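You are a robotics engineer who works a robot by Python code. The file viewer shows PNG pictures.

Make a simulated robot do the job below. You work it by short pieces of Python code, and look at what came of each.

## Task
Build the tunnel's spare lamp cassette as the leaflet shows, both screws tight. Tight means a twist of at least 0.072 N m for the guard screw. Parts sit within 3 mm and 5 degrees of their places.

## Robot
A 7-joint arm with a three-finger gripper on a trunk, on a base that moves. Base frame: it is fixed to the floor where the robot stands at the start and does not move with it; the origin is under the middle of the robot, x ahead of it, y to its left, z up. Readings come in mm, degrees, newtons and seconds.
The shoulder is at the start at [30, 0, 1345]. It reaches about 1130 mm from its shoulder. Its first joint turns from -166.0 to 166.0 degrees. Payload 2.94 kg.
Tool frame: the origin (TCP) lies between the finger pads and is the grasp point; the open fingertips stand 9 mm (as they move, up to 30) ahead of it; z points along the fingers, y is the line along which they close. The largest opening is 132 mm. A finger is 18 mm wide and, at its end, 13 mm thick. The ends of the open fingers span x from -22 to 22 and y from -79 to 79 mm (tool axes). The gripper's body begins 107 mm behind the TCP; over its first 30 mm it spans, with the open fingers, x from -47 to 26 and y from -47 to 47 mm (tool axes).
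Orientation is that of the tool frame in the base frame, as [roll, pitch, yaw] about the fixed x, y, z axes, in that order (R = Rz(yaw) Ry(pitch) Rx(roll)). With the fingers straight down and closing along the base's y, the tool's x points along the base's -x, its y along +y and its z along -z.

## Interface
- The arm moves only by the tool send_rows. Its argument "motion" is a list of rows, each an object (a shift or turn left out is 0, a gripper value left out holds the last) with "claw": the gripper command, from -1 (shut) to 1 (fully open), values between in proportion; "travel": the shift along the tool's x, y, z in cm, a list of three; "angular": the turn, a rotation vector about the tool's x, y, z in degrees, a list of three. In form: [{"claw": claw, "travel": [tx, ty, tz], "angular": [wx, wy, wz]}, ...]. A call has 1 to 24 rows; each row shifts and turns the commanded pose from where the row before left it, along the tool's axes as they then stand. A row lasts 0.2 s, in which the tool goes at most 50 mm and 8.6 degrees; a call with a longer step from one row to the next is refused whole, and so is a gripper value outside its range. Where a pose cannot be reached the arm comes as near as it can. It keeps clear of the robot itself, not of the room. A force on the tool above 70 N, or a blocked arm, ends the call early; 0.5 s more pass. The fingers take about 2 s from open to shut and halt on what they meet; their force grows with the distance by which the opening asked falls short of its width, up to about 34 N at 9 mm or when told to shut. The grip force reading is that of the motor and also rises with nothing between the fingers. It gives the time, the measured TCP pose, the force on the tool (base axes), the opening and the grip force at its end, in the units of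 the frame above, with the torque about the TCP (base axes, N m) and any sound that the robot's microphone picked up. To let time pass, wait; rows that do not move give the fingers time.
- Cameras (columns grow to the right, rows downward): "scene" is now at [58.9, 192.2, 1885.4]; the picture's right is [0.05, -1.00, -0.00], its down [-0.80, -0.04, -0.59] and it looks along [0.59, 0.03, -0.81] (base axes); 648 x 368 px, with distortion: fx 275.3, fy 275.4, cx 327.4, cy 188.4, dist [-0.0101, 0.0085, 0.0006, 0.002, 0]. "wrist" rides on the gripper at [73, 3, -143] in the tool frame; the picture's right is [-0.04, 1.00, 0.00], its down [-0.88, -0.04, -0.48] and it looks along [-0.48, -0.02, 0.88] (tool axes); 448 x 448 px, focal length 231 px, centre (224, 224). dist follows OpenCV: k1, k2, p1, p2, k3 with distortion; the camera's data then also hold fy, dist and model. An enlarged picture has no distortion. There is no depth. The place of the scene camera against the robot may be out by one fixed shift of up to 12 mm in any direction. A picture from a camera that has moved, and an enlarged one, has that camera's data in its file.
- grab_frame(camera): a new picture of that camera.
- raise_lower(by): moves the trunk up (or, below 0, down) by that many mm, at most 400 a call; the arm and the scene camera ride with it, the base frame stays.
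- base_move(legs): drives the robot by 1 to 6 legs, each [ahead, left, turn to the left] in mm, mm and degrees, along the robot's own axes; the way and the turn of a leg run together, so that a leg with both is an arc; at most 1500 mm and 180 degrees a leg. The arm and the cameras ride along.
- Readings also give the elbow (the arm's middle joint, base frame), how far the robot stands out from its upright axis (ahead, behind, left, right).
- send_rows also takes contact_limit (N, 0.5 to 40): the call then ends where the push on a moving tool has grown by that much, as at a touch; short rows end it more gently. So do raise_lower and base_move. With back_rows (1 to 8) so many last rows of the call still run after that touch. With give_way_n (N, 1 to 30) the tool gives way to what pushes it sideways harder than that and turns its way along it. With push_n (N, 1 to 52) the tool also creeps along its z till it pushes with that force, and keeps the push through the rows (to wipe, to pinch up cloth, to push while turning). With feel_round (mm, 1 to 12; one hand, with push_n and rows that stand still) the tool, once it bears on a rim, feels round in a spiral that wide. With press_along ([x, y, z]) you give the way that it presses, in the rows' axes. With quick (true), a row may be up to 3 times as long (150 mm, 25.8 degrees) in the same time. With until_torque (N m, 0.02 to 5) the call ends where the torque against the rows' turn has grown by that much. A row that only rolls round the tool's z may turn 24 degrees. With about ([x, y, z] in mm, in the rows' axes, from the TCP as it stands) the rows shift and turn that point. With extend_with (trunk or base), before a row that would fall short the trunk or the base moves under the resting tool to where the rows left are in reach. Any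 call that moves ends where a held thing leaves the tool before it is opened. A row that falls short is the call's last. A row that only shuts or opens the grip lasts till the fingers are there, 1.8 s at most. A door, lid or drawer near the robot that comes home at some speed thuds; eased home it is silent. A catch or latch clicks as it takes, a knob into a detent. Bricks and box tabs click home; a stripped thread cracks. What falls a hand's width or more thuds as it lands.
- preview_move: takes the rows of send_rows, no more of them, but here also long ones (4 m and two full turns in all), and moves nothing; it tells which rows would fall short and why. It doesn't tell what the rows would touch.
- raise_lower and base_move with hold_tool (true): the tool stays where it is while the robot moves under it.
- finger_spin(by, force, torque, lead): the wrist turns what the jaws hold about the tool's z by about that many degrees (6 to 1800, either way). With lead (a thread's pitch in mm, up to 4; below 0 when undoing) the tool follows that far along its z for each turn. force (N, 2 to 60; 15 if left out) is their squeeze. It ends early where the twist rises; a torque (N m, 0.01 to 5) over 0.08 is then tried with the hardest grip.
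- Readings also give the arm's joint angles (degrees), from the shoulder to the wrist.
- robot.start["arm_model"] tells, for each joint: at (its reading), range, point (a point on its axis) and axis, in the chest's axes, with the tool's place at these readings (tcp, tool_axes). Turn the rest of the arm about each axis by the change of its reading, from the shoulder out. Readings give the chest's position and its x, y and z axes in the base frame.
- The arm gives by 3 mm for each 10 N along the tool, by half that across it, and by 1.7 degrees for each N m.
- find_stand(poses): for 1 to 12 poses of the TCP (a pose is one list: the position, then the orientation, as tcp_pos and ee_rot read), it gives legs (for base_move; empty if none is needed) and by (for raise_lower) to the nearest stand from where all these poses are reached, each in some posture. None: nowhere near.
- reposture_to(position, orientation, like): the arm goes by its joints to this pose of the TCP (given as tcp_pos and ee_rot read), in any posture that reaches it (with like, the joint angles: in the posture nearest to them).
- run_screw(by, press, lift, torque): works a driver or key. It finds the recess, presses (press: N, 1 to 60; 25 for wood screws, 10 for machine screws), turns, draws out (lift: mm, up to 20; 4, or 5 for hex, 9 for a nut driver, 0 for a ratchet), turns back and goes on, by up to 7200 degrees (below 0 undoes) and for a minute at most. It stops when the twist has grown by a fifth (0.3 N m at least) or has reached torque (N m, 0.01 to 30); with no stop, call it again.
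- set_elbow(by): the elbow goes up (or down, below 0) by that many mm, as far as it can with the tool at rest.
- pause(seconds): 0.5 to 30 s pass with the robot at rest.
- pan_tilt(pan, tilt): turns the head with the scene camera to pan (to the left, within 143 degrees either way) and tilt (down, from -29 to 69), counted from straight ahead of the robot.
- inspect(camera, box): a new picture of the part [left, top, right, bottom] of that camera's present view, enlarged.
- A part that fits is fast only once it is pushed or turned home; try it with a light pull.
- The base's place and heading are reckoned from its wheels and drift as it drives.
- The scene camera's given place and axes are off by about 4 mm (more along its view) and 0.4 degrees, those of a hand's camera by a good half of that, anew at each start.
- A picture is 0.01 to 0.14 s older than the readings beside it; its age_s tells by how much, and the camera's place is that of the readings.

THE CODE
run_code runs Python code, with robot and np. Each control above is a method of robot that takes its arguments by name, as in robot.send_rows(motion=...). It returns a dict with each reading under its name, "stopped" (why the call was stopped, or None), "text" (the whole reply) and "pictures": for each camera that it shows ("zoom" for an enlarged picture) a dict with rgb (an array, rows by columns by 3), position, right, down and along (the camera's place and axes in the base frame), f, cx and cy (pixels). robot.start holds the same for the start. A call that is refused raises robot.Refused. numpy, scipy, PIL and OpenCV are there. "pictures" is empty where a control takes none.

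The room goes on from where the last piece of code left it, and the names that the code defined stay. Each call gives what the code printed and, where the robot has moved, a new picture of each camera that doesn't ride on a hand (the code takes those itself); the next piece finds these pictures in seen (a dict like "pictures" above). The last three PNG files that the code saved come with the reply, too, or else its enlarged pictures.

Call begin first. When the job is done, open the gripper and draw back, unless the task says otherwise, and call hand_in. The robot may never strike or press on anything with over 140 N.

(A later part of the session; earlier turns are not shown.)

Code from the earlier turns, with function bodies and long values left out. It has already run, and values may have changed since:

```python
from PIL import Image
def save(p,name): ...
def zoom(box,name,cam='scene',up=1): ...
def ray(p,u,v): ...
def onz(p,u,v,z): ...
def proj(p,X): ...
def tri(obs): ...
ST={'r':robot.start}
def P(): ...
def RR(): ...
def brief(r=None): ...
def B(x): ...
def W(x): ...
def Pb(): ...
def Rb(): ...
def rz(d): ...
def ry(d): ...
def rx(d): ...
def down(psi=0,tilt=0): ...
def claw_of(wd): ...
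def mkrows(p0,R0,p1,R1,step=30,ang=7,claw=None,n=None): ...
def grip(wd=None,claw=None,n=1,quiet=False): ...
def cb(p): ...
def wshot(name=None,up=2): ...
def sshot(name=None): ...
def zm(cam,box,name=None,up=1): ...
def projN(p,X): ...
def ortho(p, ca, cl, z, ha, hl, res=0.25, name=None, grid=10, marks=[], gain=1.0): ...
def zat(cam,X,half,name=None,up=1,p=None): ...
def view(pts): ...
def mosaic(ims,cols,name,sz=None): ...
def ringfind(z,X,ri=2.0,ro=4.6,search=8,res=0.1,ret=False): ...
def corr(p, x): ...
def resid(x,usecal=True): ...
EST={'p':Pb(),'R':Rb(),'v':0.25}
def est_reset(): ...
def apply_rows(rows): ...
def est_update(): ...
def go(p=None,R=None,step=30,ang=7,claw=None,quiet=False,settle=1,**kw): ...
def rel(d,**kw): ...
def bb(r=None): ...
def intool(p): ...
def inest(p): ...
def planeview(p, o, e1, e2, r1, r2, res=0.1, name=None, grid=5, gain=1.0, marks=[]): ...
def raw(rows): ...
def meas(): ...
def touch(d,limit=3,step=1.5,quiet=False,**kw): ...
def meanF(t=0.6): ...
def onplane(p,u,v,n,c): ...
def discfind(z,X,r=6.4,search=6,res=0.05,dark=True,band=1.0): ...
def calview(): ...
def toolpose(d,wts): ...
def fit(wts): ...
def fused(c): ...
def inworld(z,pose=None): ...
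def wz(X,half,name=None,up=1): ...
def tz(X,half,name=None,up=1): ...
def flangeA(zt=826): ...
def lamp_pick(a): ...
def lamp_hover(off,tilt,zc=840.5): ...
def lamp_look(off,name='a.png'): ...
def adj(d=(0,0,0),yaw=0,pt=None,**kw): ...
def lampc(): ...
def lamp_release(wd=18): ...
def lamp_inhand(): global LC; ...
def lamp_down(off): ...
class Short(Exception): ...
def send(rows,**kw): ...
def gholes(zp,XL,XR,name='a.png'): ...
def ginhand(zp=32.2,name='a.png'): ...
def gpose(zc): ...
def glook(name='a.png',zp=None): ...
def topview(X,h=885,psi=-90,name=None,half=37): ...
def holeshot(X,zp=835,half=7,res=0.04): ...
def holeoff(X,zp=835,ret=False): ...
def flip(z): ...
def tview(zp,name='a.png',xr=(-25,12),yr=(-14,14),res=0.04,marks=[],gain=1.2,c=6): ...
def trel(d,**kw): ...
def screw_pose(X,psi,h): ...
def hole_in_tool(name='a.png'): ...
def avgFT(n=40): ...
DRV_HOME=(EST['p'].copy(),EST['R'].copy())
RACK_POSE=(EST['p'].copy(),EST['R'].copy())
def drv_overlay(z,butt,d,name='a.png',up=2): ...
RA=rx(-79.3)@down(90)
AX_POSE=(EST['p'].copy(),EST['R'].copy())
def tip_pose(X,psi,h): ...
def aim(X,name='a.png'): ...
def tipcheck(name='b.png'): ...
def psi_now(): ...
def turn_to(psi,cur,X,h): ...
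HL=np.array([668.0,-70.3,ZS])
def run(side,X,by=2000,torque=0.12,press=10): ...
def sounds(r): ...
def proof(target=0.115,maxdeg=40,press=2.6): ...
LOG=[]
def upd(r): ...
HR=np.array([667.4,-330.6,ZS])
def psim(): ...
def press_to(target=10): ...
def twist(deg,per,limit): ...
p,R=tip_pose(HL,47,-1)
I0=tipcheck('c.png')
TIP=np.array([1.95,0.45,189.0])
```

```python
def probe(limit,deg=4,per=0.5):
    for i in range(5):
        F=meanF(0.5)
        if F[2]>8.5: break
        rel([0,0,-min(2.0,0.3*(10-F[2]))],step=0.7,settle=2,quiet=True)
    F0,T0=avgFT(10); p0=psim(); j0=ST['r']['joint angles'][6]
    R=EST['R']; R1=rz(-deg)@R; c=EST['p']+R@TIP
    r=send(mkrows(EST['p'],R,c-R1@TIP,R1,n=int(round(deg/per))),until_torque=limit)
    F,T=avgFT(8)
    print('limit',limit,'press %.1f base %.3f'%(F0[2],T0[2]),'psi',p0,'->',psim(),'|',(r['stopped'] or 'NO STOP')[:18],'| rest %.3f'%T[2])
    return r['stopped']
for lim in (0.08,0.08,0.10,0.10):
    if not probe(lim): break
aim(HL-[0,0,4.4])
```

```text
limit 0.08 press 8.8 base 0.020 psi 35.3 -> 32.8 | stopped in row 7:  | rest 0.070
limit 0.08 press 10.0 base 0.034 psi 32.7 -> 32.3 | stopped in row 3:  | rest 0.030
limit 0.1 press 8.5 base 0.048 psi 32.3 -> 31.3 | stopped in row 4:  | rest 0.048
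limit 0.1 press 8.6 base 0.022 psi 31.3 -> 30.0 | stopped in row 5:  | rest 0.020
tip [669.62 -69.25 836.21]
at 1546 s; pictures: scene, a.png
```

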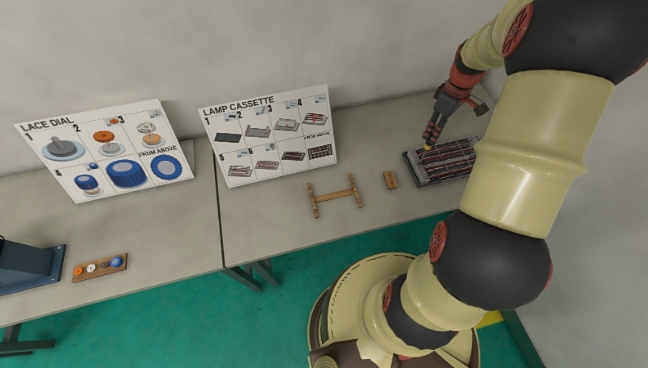

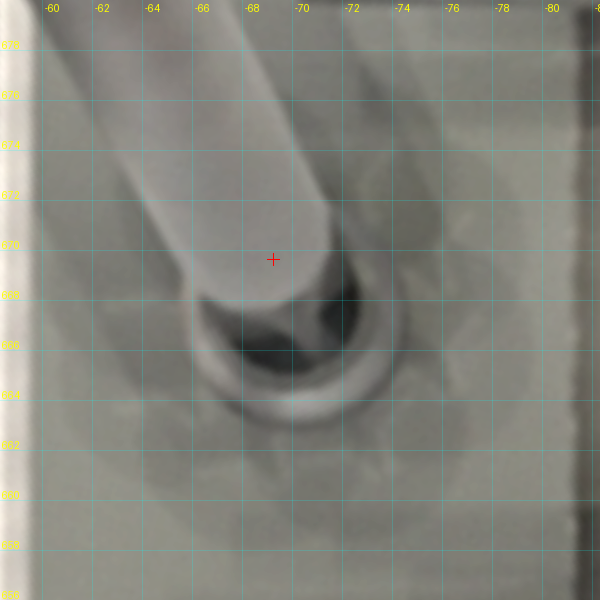

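```python
touch([0,0,8],limit=6,step=1,quiet=True); rel([0,0,25],step=8,quiet=True)
p,R=tip_pose(HR,0,15); go(p,R,quiet=True,ang=8)
p,R=tip_pose(HR,0,-1); go(p,R,step=4,settle=2,quiet=True)
z=aim(HR-[0,0,4.4],'a.png'); I0=tipcheck('c.png'); mosaic([Image.open('a.png').copy(),I0],2,'a.png')
```

```text
tip [ 667.67 -331.27  842.93]
at 1553 s; pictures: scene, c.png, a.png
```

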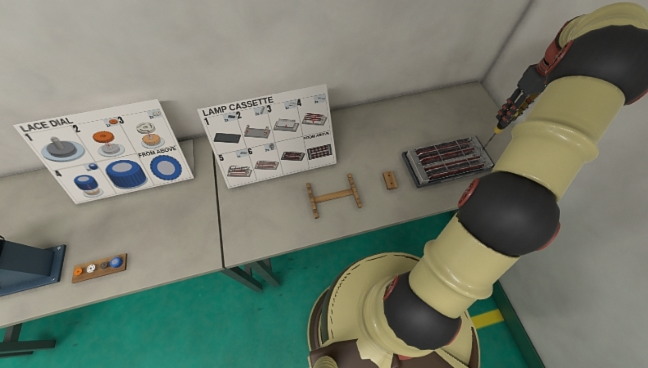

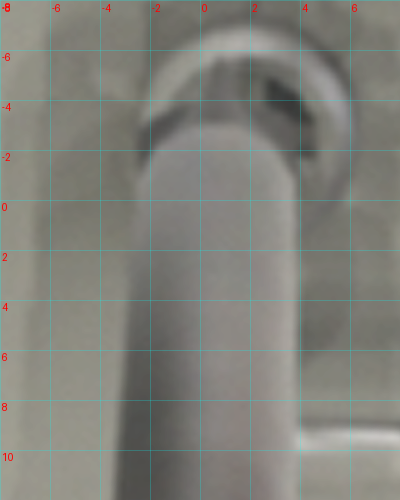

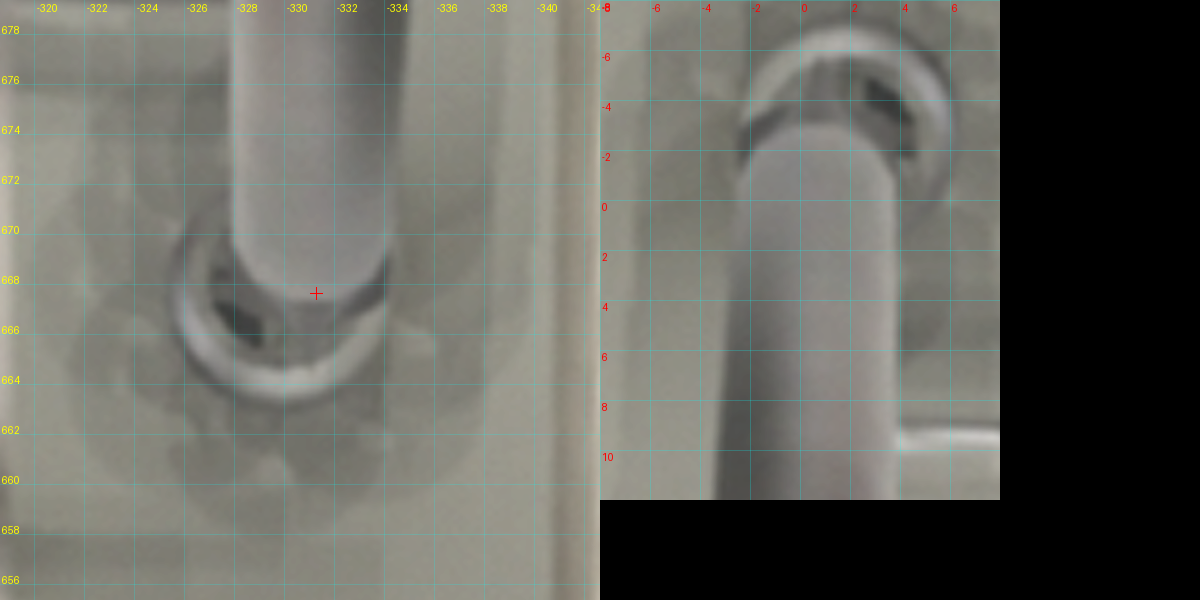

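```python
TIP=np.array([3.45,0.7,189.0])
rel([1.4,1.0,-1],step=1,settle=2,quiet=True)
touch([0,0,-9],limit=4,step=0.7,quiet=True); print(Pb()+Rb()@TIP)
press_to(10)
if (Pb()+Rb()@TIP)[2]<837.8:
    p_start=psim()
    for lim in (0.10,0.10,0.10,0.10,0.10,0.10):
        probe(lim,deg=6)
        if p_start-psim()>25: break
aim(HR-[0,0,4.4])
```

```text
[ 667.73 -330.58  836.48]
press [0.07 0.57 9.47] tip [ 667.86 -330.83  836.48]
limit 0.1 press 9.3 base 0.008 psi 0.2 -> -2.8 | stopped in row 9:  | rest 0.034
limit 0.1 press 10.0 base 0.022 psi -2.9 -> -3.8 | stopped in row 3:  | rest 0.041
est jump [-1.13  0.75  3.8 ]
limit 0.1 press 9.6 base 0.020 psi -3.8 -> -9.5 | NO STOP | rest 0.054
limit 0.1 press 9.6 base 0.040 psi -9.5 -> -15.8 | NO STOP | rest 0.039
limit 0.1 press 9.0 base 0.005 psi -15.8 -> -18.0 | stopped in row 7:  | rest 0.033
limit 0.1 press 9.9 base 0.034 psi -18.2 -> -19.2 | stopped in row 4:  | rest 0.038
tip [ 670.13 -331.24  836.74]
at 1630 s; pictures: scene, a.png
```

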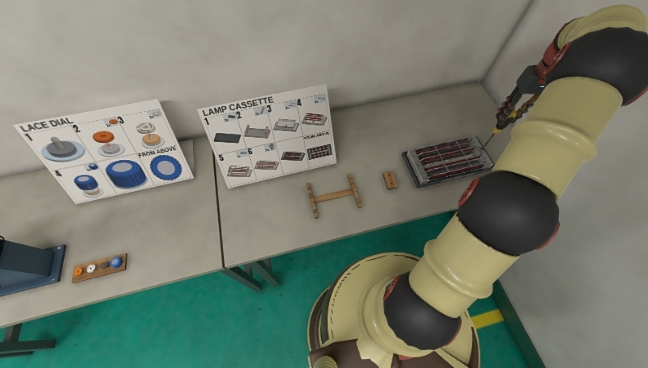

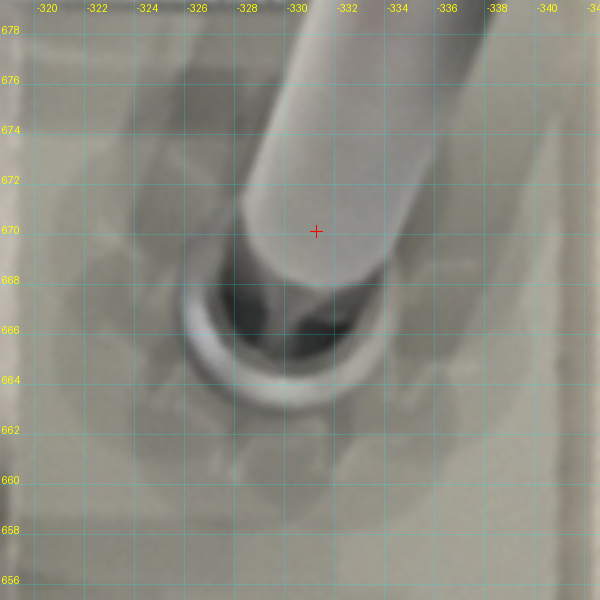

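```python
def stair(n,step=0.25,k=8,stop_at=0.15,press=10):
    for i in range(5):
        F=meanF(0.5)
        if F[2]>press-1.5: break
        rel([0,0,-min(2.0,0.3*(press-F[2]))],step=0.7,settle=2,quiet=True)
    out=[]
    for i in range(n):
        R=EST['R']; R1=rz(-step)@R; c=EST['p']+R@TIP
        rows=mkrows(EST['p'],R,c-R1@TIP,R1,n=1); r=upd(robot.send_rows(motion=rows)); apply_rows(rows)
        F,T=avgFT(k); out.append((psim(),T[2],F[2]))
        if T[2]>stop_at or LOG: break
    print(' '.join('%.1f:%.3f(%.0f)'%o for o in out)); return out
I0=tipcheck('c.png')
o=stair(32)
```

```text
-19.0:0.031(8) -19.6:0.039(8) -19.6:0.035(8) -20.0:0.050(8) -20.3:0.052(8) -20.4:0.049(8) -20.9:0.021(7) -20.9:0.028(7) -21.3:0.064(8) -21.3:0.034(8) -21.7:0.041(8) -22.1:0.046(8) -22.1:0.000(8) -22.5:0.015(8) -22.5:0.000(7) -23.1:0.013(7) -23.1:0.005(8) -23.6:0.014(7) -23.6:0.028(7) -23.9:0.059(8) -24.4:0.039(7) -24.4:0.040(8) -25.0:0.056(7) -25.0:0.008(8) -25.3:0.023(8) -25.3:0.005(7) -25.7:0.033(8) -26.1:0.027(7) -26.1:0.039(8) -26.7:0.036(7) -26.6:0.050(7) -26.9:0.051(7)
at 1725 s; pictures: scene, c.png
```

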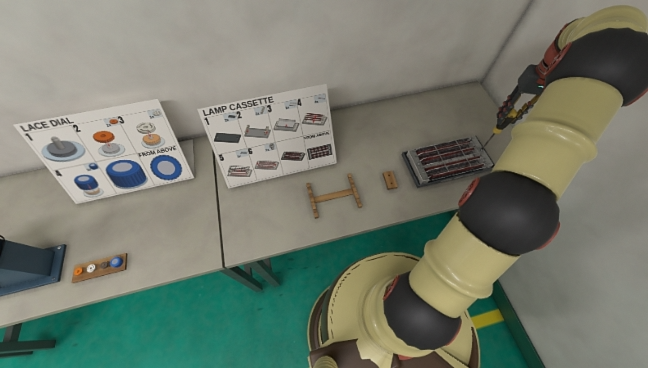

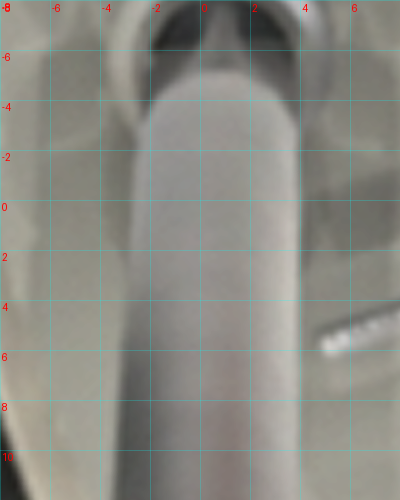

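```python
bb(); print(meanF(),LOG)
I0=tipcheck('c.png')
trel([4.5,0.3,0],step=0.7,settle=2); print(meanF())
I1=tipcheck('c.png')
touch([0,0,9],limit=15,step=1); rel([0,0,4],quiet=True)
I2=tipcheck('c.png')
mosaic([I0,I1,I2],3,'c.png')
z=aim(HR-[0,0,4.4],'a.png')
```

```text
t 1724.6 pb [ 672.3 -334.6 1026. ] zax [0.016, -0.0, -1.0] psi -26.9 F [ 0.  -0.6  6.4] T [-0.08 -0.01 -0.01] w 31.4 gf 33.5 stop None ['mean force: [-0.06, -0.39, 7.03]']
[ 0.13 -0.52  7.01] []
t 1727.1 pb [ 671.  -332.5 1026.3] zax [0.019, -0.01, -1.0] psi -27.0 F [ 1.3 -1.6  7. ] T [-0.24 -0.34  0.04] w 31.4 gf 33.8 stop None ['mean force: [2.07, -1.02, 7.12]']
   est [ 667.07 -331.39 1022.87]
[ 1.71 -1.24  6.19]
t 1729.9 pb [ 669.4 -332.5 1030.8] zax [0.007, 0.002, -1.0] psi -27.1 F [-0.1  0.  -0.4] T [0.02 0.   0.02] w 31.4 gf 34.0 stop None []
tip [ 667.01 -329.98  845.11]
at 1731 s; pictures: scene, c.png, a.png
```

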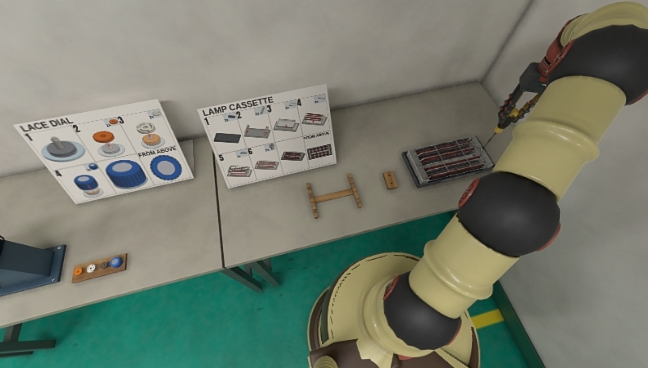

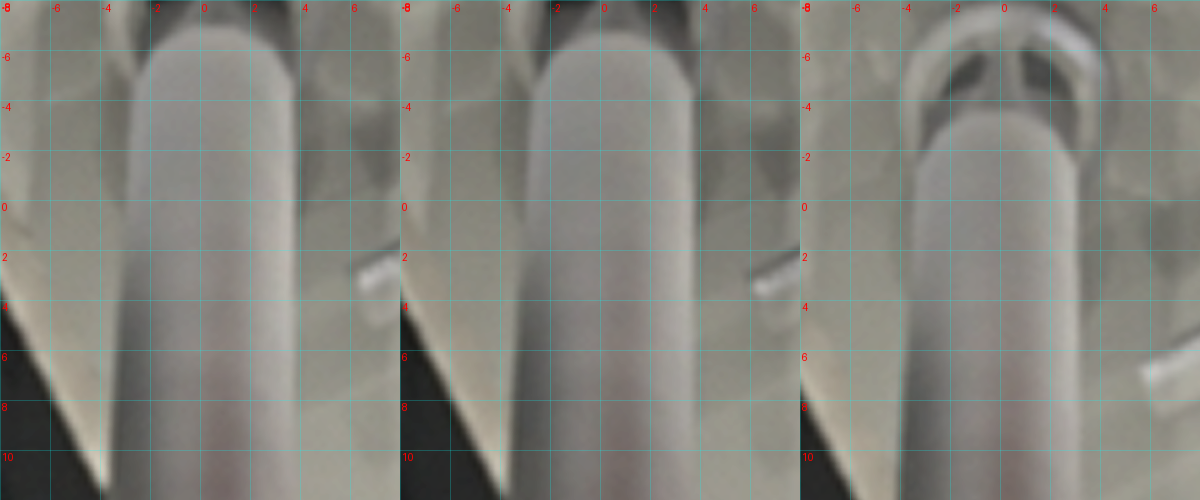

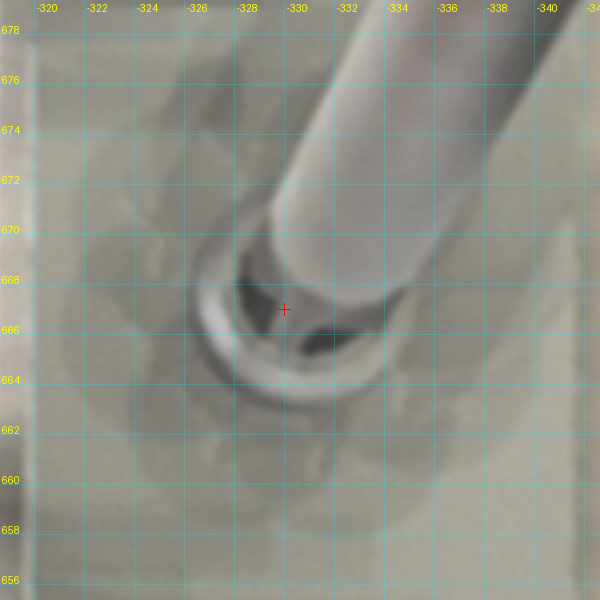

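```python
print(TIP,HR,HL,Pb(),psim())
```

```text
[  3.45   0.7  189.  ] [ 667.4 -330.6  843.3] [668.  -70.3 843.3] [ 668.69 -332.81 1033.9 ] -27.1
at 1731 s; pictures: none, as the robot has not moved
```

```python
TIP=np.array([4.05,-0.15,189.0])
p,R=tip_pose(HR,-27,1.0); go(p,R,step=3,quiet=True,settle=2)
turn_to(63,-27,HR,0.5)
bb(); print(ST['r']['joint angles'],psim())
tipcheck('b.png'); z=aim(HR-[0,0,4.4],'a.png'); zat('scene',HR,14,'c.png',1.3)
```

```text
t 1734.9 pb [ 669.9 -327.8 1033.7] zax [-0.002, 0.001, -1.0] psi 62.8 F [-0.6 -0.2 -1.4] T [-0.01  0.   -0.01] w 31.4 gf 33.6 stop None ['mean force: [-0.21, 0.07, -0.43]']
[50.8, 36.0, 19.2, 61.6, -0.1, 63.0, -113.5] 62.8
tip [ 667.84 -330.63  844.4 ]
at 1735 s; pictures: scene, b.png, a.png, c.png
```

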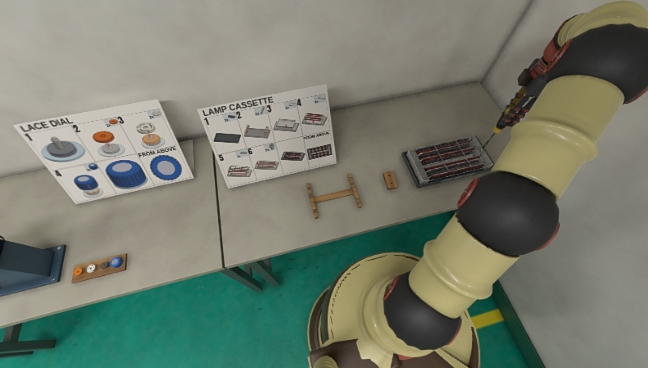

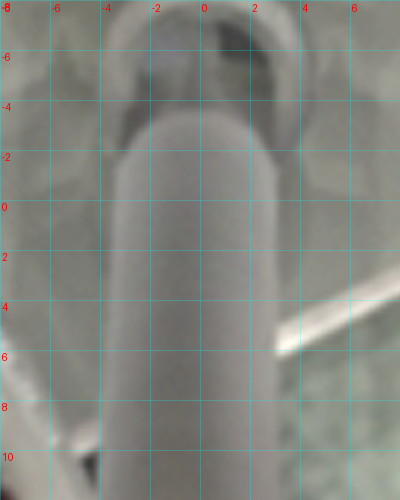

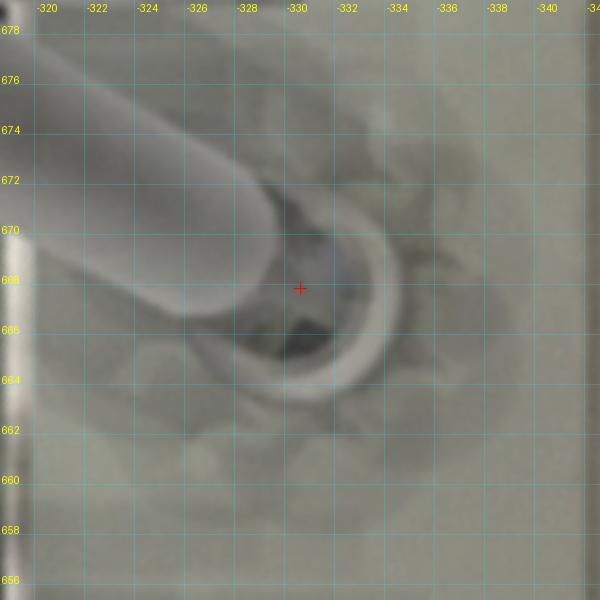

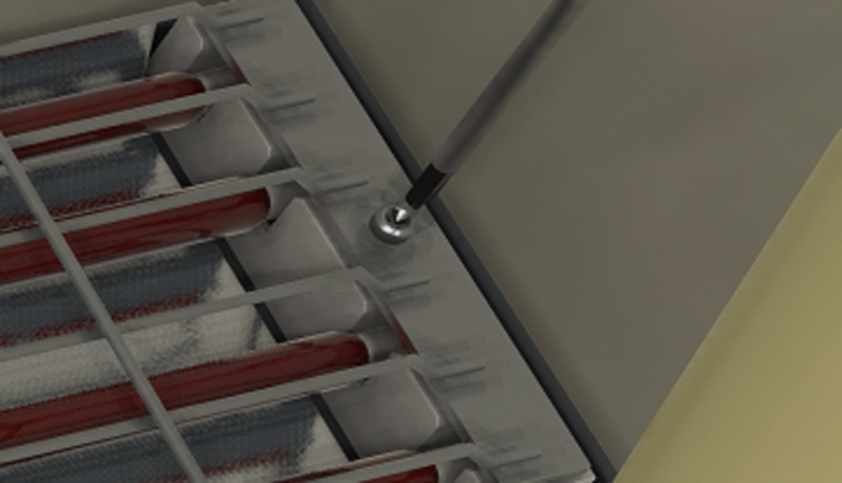

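```python
r=run('R',HR-[0,0,4.4],by=360,torque=0.16); print(r['text']); print(LOG)
```

```text
t 1744.7 pb [ 671.1 -329.3 1026.3] zax [0.001, 0.01, -1.0] psi 52.5 F [-1.3 -0.3  0.9] T [0.03 0.09 0.03] w 31.4 gf 33.8 stop the twist has grown ['turned: 5.0', 'stopped: the twist has grown']
[51.0, 36.6, 19.4, 61.4, 0.5, 62.7, -103.7]
tip [ 668.95 -330.74  837.27] total {'L': 1726.0, 'R': 1220.0}
tip [ 668.9  -330.49  836.88]
t: 1744.7
tcp_pos: [737.2, -123.9, 1026.3]
ee_rot: [179.7, 0.5, -110.9]
force: [-1.2, -0.7, 0.9]
wrist_torque: [0.0, 0.09, 0.03]
gripper_width: 31.4
grasp_force: 33.8
joint angles: [51.0, 36.6, 19.4, 61.4, 0.5, 62.7, -103.7]
elbow: [408.5, 93.3, 1450.5]
trunk travel left (down, up): [-246.0, 294.0]
robot x, y, heading: [106.7, 280.3, 16.6]
stands out: [555.0, 298.0, 270.0, 650.0]
chest position: [107.4, 277.4, 1181.4]
chest axes: [[0.9586, 0.2849, -0.0043], [-0.2848, 0.9586, 0.0037], [0.0052, -0.0023, 1.0]]
head pan, tilt: [-15.0, 61.9]
turned: 5.0
stopped: the twist has grown
[]
at 1745 s; pictures: scene, b.png, a.png
```

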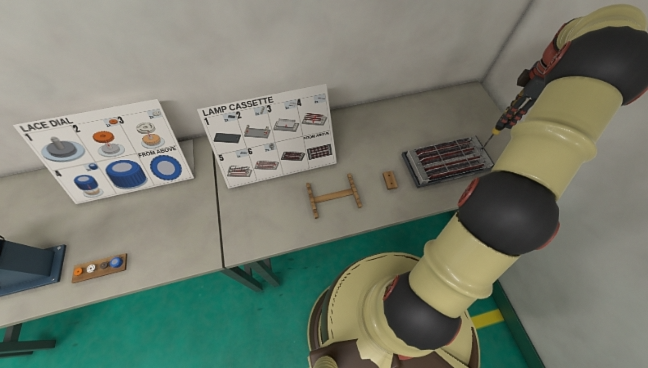

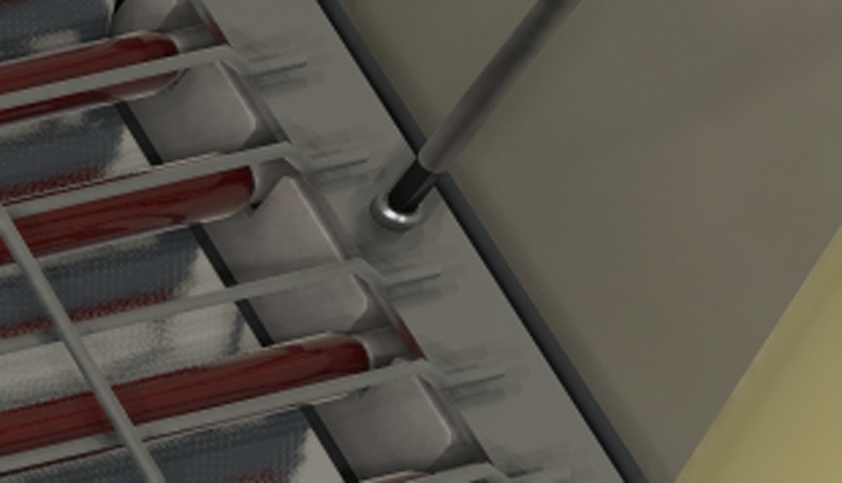

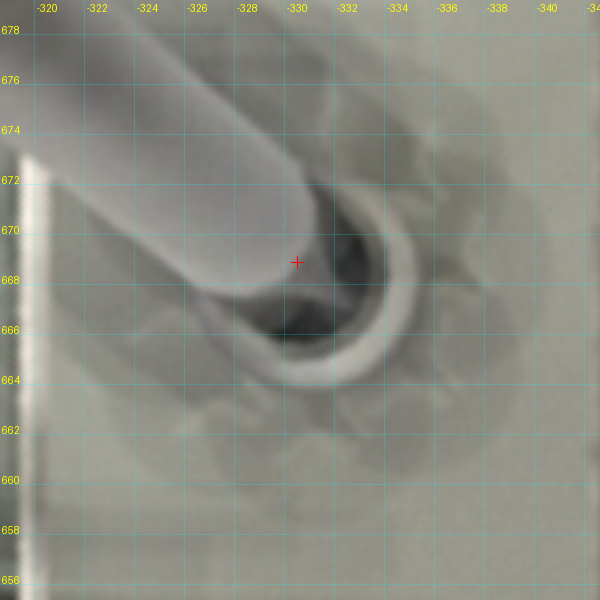

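```python
F0,T0=avgFT(20); print(F0,T0)
o=stair(16,step=0.4,k=8,stop_at=0.125,press=12)
```

```text
[-0.13 -0.3   0.06] [-0.02  0.04  0.  ]
52.1:0.062(11) 51.5:0.048(11) 51.1:0.079(11) 50.8:0.008(11) 50.2:0.073(11) 50.0:0.101(10) 49.6:0.041(11) 49.3:0.051(10) 48.7:0.064(11) 48.2:0.073(11) 48.2:0.085(11) 47.5:0.103(11) 47.5:0.080(11) 47.1:0.050(11) 46.4:0.066(10) 46.0:0.040(11)
at 1804 s; pictures: scene
```

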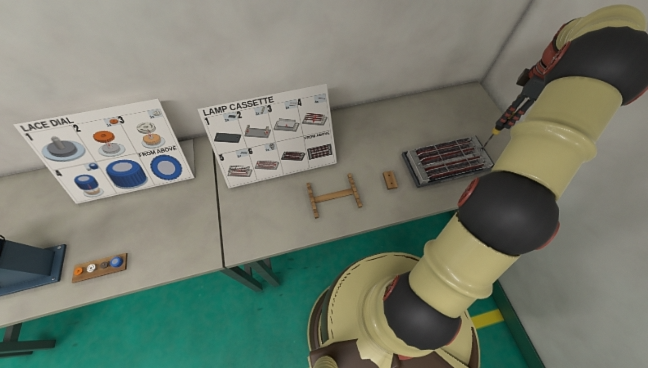

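```python
est_reset()
rel([0,0,8],step=2,quiet=True); rel([0,0,32],step=10); 
p,R=tip_pose(HR,35,35); go(p,R,quiet=True)
p,R=tip_pose(HL,35,35); go(p,R,step=25)
p,R=tip_pose(HL,35,10); go(p,R,step=8,quiet=True)
p,R=tip_pose(HL,35,1.0); go(p,R,step=3,settle=3)
print(ST['r']['joint angles'],psim())
tipcheck('b.png'); z=aim(HL-[0,0,4.4],'a.png'); zat('scene',HL,14,'c.png',1.3)
```

```text
est jump [-0.94  0.7  -8.9 ]
t 1806.5 pb [ 670.  -327.3 1060.1] zax [0.006, 0.001, -1.0] psi 45.9 F [-0.9  0.2 -1.1] T [-0.   -0.01  0.03] w 31.4 gf 34.2 stop None []
   est [ 670.36 -327.36 1058.48]
t 1810.5 pb [ 671.9  -69.3 1068.3] zax [-0.003, 0.007, -1.0] psi 34.8 F [ 0.4 -0.8 -1.6] T [-0.01  0.    0.02] w 31.4 gf 33.8 stop None []
   est [ 671.67  -68.83 1067.96]
t 1813.3 pb [ 670.7  -66.7 1033.8] zax [0.003, -0.007, -1.0] psi 34.8 F [-0.6  0.2 -0.6] T [-0.04 -0.04 -0.04] w 31.4 gf 33.6 stop None ['mean force: [-0.05, 0.38, -0.77]']
   est [ 671.05  -67.47 1033.47]
[33.4, 9.6, 30.4, 91.4, -0.2, 48.1, -68.2] 34.8
tip [668.08 -70.07 844.05]
at 1813 s; pictures: scene, b.png, a.png, c.png
```

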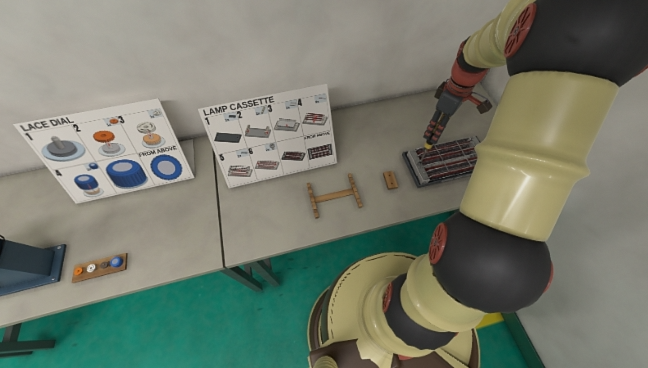

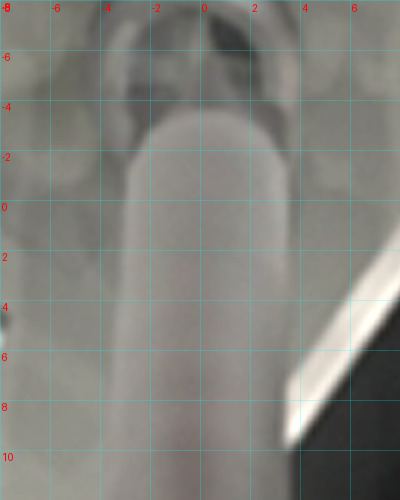

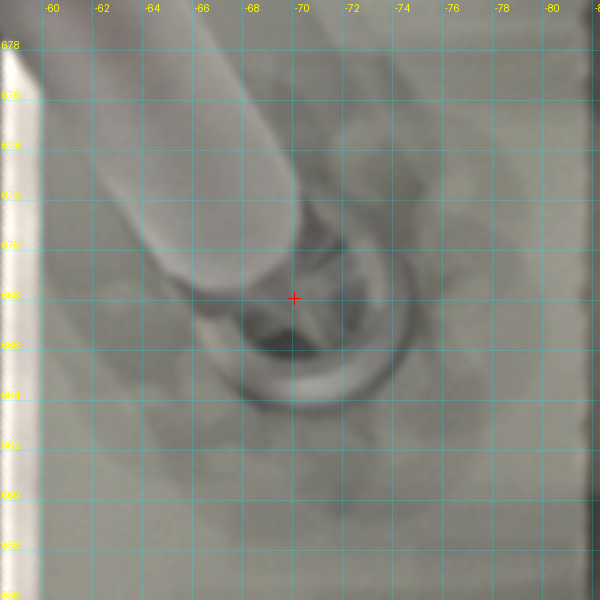

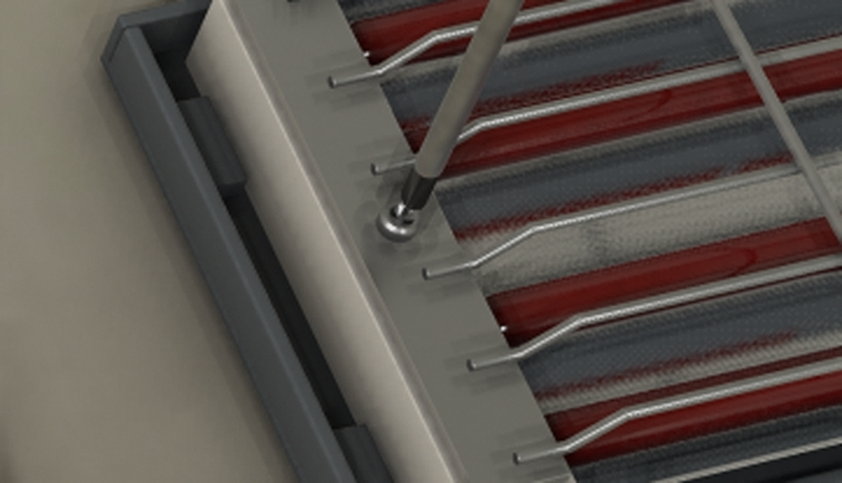

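```python
r=run('L',HL-[0,0,4.4],by=360,torque=0.16); print(LOG)
F0,T0=avgFT(20); print(F0,T0)
if not LOG and r['stopped']=='the twist has grown':
    o=stair(16,step=0.4,k=8,stop_at=0.115,press=12)
```

```text
t 1829.6 pb [ 670.7  -71.1 1026.4] zax [0.012, 0.012, -1.0] psi 25.6 F [ 1.4 -0.6  0.2] T [ 0.05 -0.05 -0.04] w 31.4 gf 33.8 stop the twist has grown ['turned: 0.0', 'stopped: the twist has grown']
[34.4, 10.2, 30.7, 91.3, 1.3, 47.3, -60.9]
tip [669.41 -70.8  837.36] total {'L': 1726.0, 'R': 1220.0}
tip [669.29 -70.8  837.14]
[]
[-0.25  0.12 -0.6 ] [0.02 0.02 0.  ]
25.1:0.033(12) 25.1:0.011(12) 24.6:0.015(12) 24.2:0.003(12) 23.8:0.006(12) 23.3:-0.003(12) 22.9:0.016(12) 22.5:0.004(12) 22.0:0.028(12) 22.0:0.014(12) 21.3:0.086(12) 21.0:0.076(12) 20.7:0.117(12)
at 1880 s; pictures: scene, b.png, a.png
```

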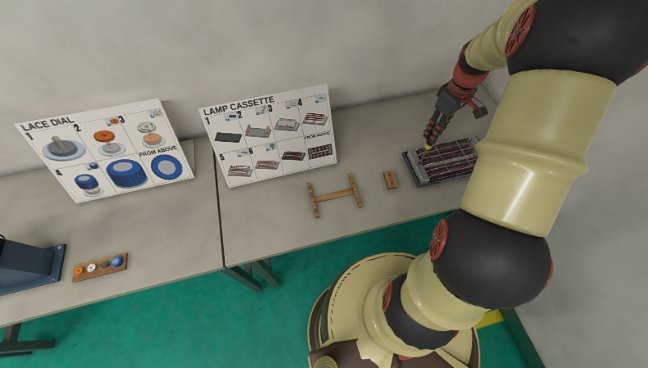

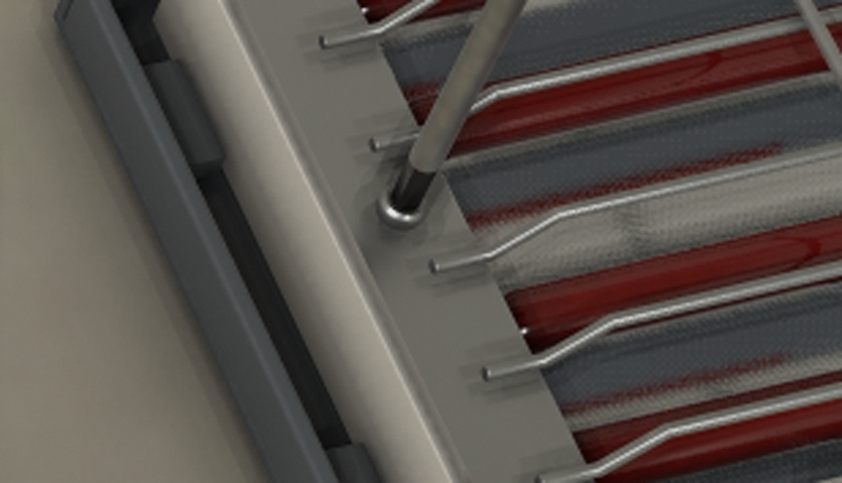

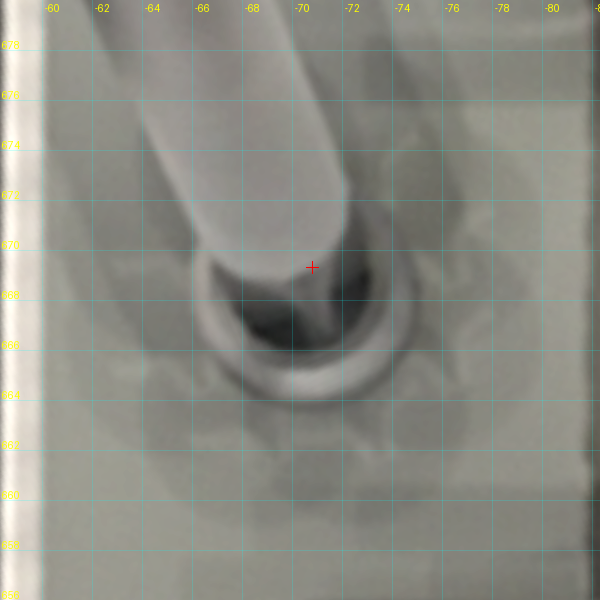

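```python
print(AX_POSE, RACK_POSE, DRV_HOME)
est_reset()
rel([0,0,10],step=2,quiet=True); rel([0,0,50],step=12)
go([600,200,1085],down(90),step=25)
print(ST['r']['joint angles'])
pv=robot.preview_move(motion=mkrows(EST['p'],EST['R'],np.array([592.3,385.6,1000.]),RA,25,6)); print(pv['text'])
```

```text
(array([592.32, 385.61, 836.77]), array([[ 0.  , -1.  , -0.  ],
       [-0.18,  0.  , -0.98],
       [ 0.98,  0.  , -0.18]])) (array([593.81, 364.24, 856.6 ]), array([[-0.02, -1.  ,  0.  ],
       [-0.99,  0.02,  0.11],
       [-0.11,  0.  , -0.99]])) (array([836.42, -98.35, 838.77]), array([[ 0.02, -1.  ,  0.  ],
       [-1.  , -0.02, -0.  ],
       [ 0.  , -0.  , -1.  ]]))
est jump [-1.59  1.31 -6.9 ]
t 1882.7 pb [ 670.3  -71.5 1081.1] zax [0.013, 0.005, -1.0] psi 20.5 F [ 0.2  0.2 -0.1] T [ 0.   -0.02 -0.01] w 31.4 gf 33.6 stop None []
   est [ 670.18  -70.81 1080.31]
t 1886.3 pb [ 598.8  202.2 1085.2] zax [0.003, -0.004, -1.0] psi 89.8 F [ 1.3 -0.3 -0.9] T [ 0.01 -0.    0.  ] w 31.4 gf 33.2 stop None []
   est [ 599.12  201.7  1085.15]
[5.6, -13.9, 31.8, 114.0, 0.0, 47.8, -95.4]
every row is in reach
at 1886 s; pictures: scene
```

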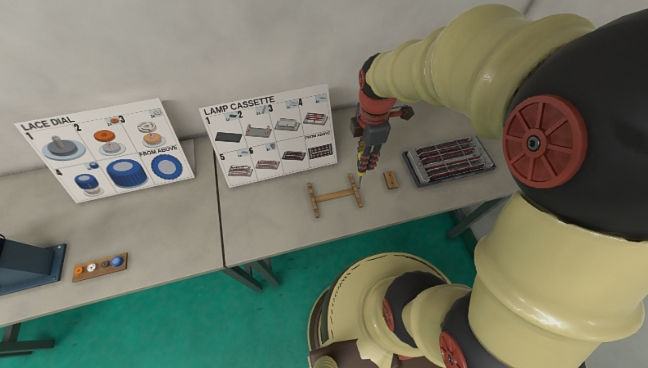

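```python
go([592.3,385.6,1020],RA,step=20,ang=5)
print(ST['r']['joint angles'])
go([592.3,385.6,915],RA,step=15,contact_limit=6,settle=2)
print(ST['r']['joint angles'], 'tip',Pb()+Rb()@TIP)
wshot('a.png'); zat('scene',[600,290,830],70,'b.png',1.3)
```

```text
t 1890.3 pb [ 594.1  384.8 1019.5] zax [-0.0, -0.981, -0.192] psi 90.0 F [-0.2  0.3 -1. ] T [ 0.09 -0.01  0.01] w 31.4 gf 33.6 stop None []
   est [ 593.65  385.01 1019.62]
[-46.6, 29.3, 38.2, 85.4, -43.0, 98.6, -18.4]
t 1895.1 pb [592.3 385.1 913.9] zax [-0.002, -0.983, -0.184] psi 89.9 F [ 0.6  0.1 -0.3] T [0.1  0.   0.03] w 31.4 gf 34.0 stop None ['mean force: [0.01, -0.17, -0.83]']
   est [592.31 385.33 914.37]
[-46.8, 41.4, 40.3, 78.3, -42.5, 94.0, -13.3] tip [592.15 198.61 883.11]
at 1895 s; pictures: scene, a.png, b.png
```

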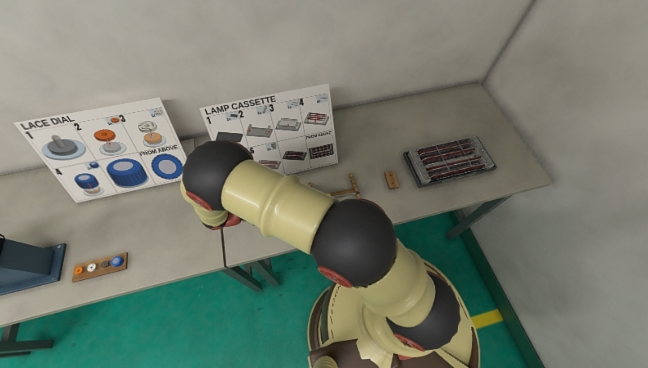

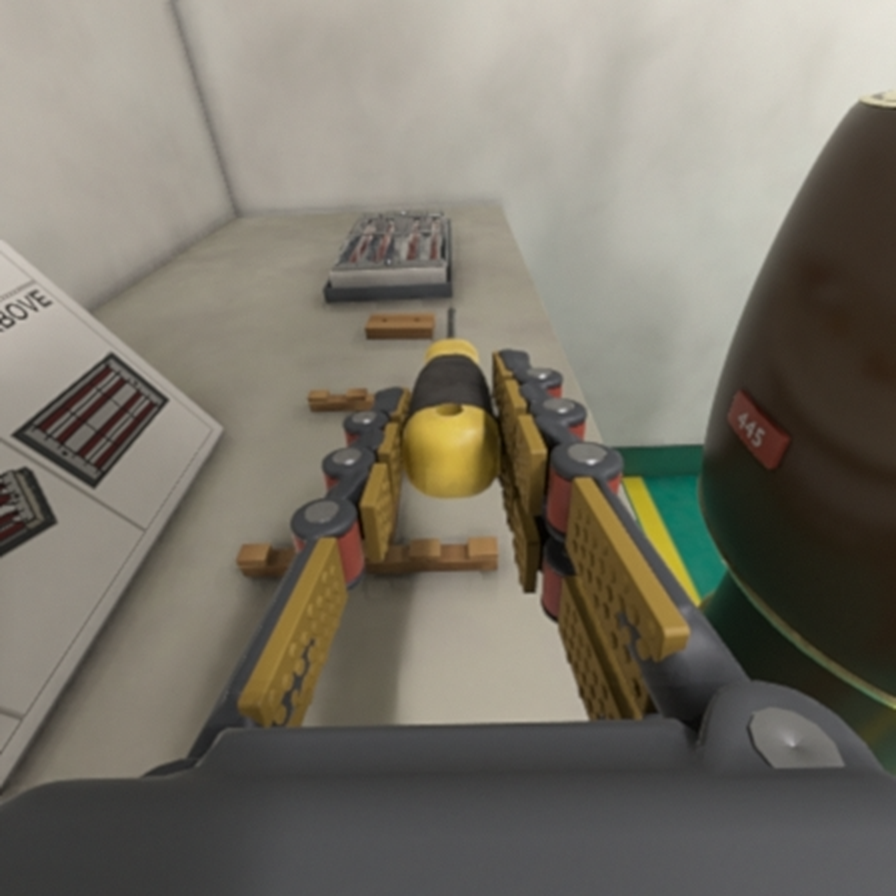

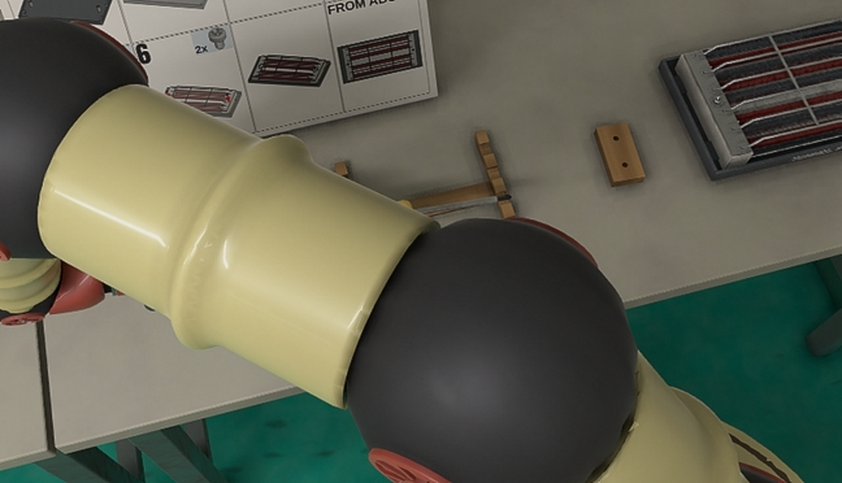

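```python
go([592.3,387.0,856],RA,step=8,contact_limit=4,settle=2)
print('tip',Pb()+Rb()@TIP)
wshot('a.png')
r=touch([0,0,-22],limit=2.5,step=1.0)
print('tip',Pb()+Rb()@TIP, avgFT(6))
wshot('b.png')
```

```text
t 1898.0 pb [591.8 385.2 856.6] zax [-0.002, -0.983, -0.184] psi 89.9 F [-0.3 -0.1 -0.1] T [ 0.06 -0.03  0.02] w 31.4 gf 34.0 stop None ['mean force: [-0.01, 0.27, -1.01]']
   est [592.06 386.13 856.29]
tip [591.65 198.66 825.82]
t 1902.9 pb [591.9 386.6 835.9] zax [0.002, -0.983, -0.186] psi 90.1 F [-0.4  0.3 -1.1] T [ 0.1   0.02 -0.02] w 31.4 gf 33.7 stop stopped in row 22: the force on the tool changed by as much as was asked; the commanded pose now lies on the row's line, as far along as the tool got ["stopped in row 22: the force on the tool changed by as much as was asked; the commanded pose now lies on the row's line, as far along as the tool got"]
tip [592.42 200.14 804.79] (array([-0.01,  0.25, -0.77]), array([0.06, 0.01, 0.01]))
at 1905 s; pictures: scene, a.png, b.png
```

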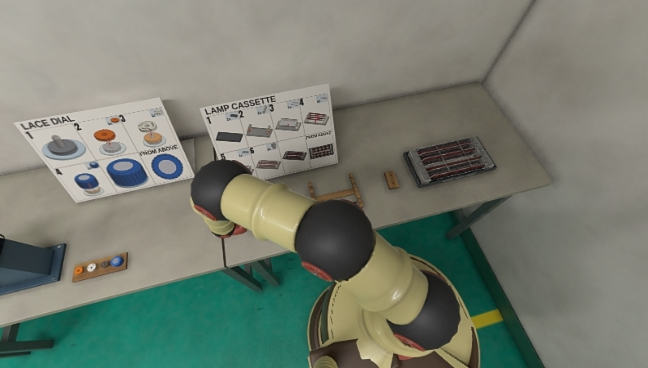

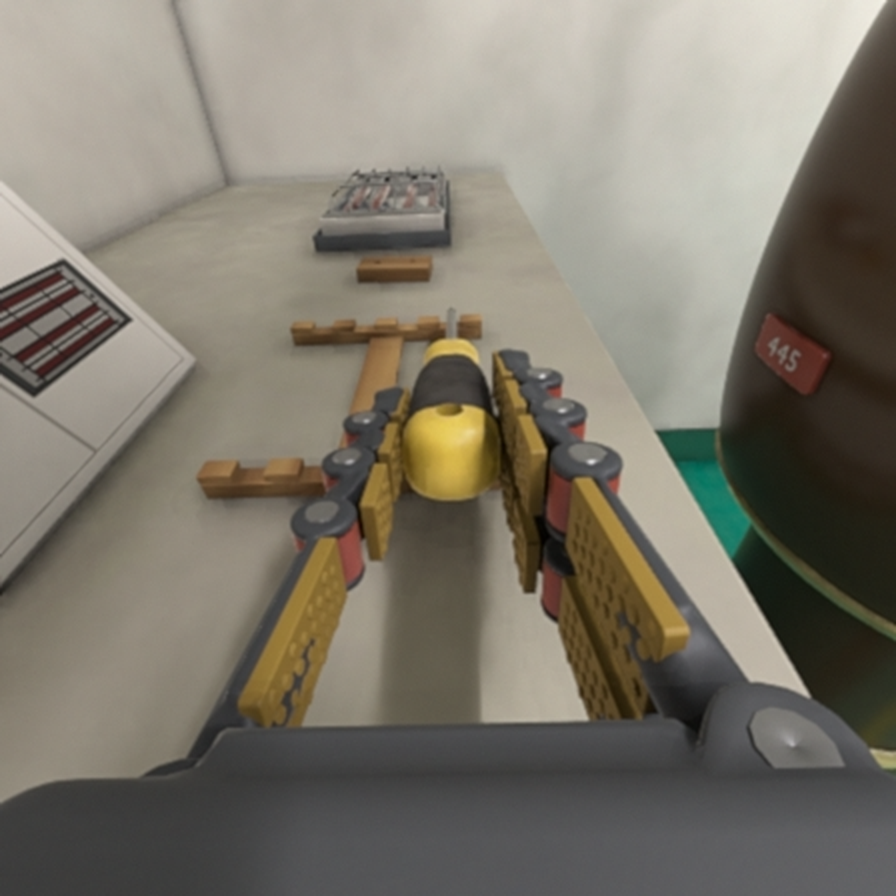

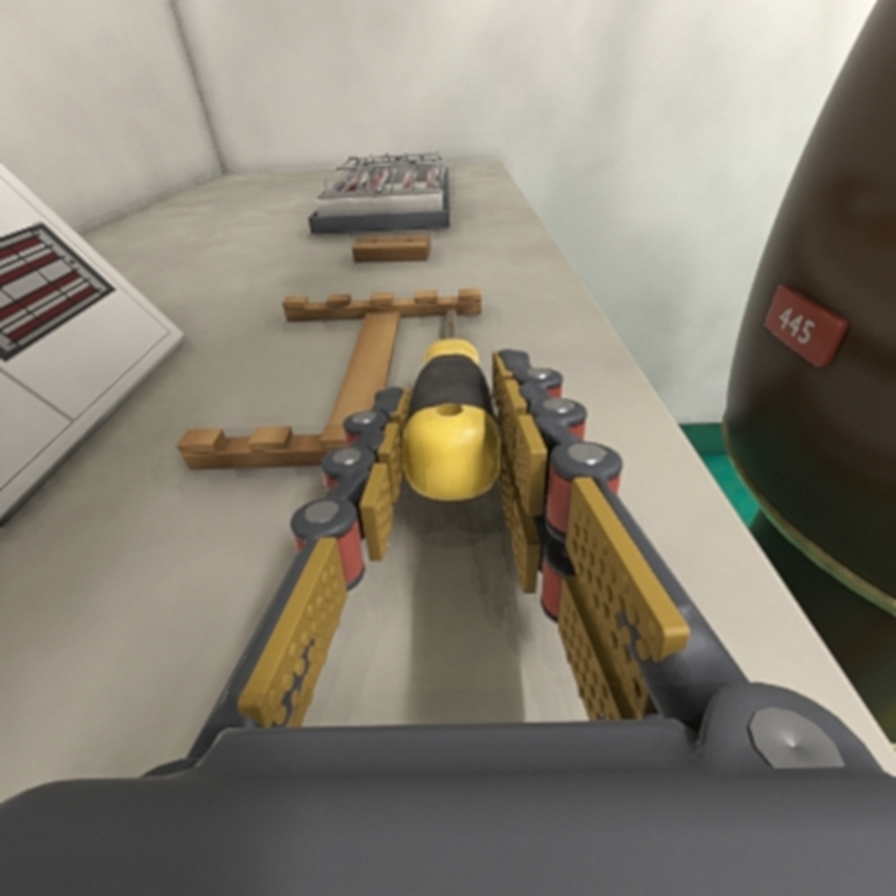

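```python
rel([0,0,0.6],step=0.6,quiet=True)
grip(38,n=2); grip(48,n=2)
wshot('a.png')
trel([0,0,-65],step=6,contact_limit=4)
wshot('b.png')
```

```text
t 1906.6 pb [591.6 386.9 836.3] zax [0.002, -0.983, -0.182] psi 90.1 F [-0.3 -0.   0.2] T [ 0.02 -0.01 -0.01] w 38.0 gf 0.2 stop None ['mean force: [-0.21, 0.05, -0.38]']
t 1907.8 pb [593.  387.  836.8] zax [-0.0, -0.984, -0.181] psi 90.0 F [-0.3  0.5 -0.8] T [0.04 0.04 0.03] w 48.1 gf 0.0 stop None ['mean force: [0.13, -0.02, -0.1]']
t 1910.8 pb [591.5 450.1 847.7] zax [-0.0, -0.984, -0.181] psi 90.0 F [-0.6  0.7 -0.4] T [-0.01 -0.02  0.  ] w 48.1 gf 0.1 stop None []
   est [591.66 450.32 848.02]
at 1911 s; pictures: scene, a.png, b.png
```

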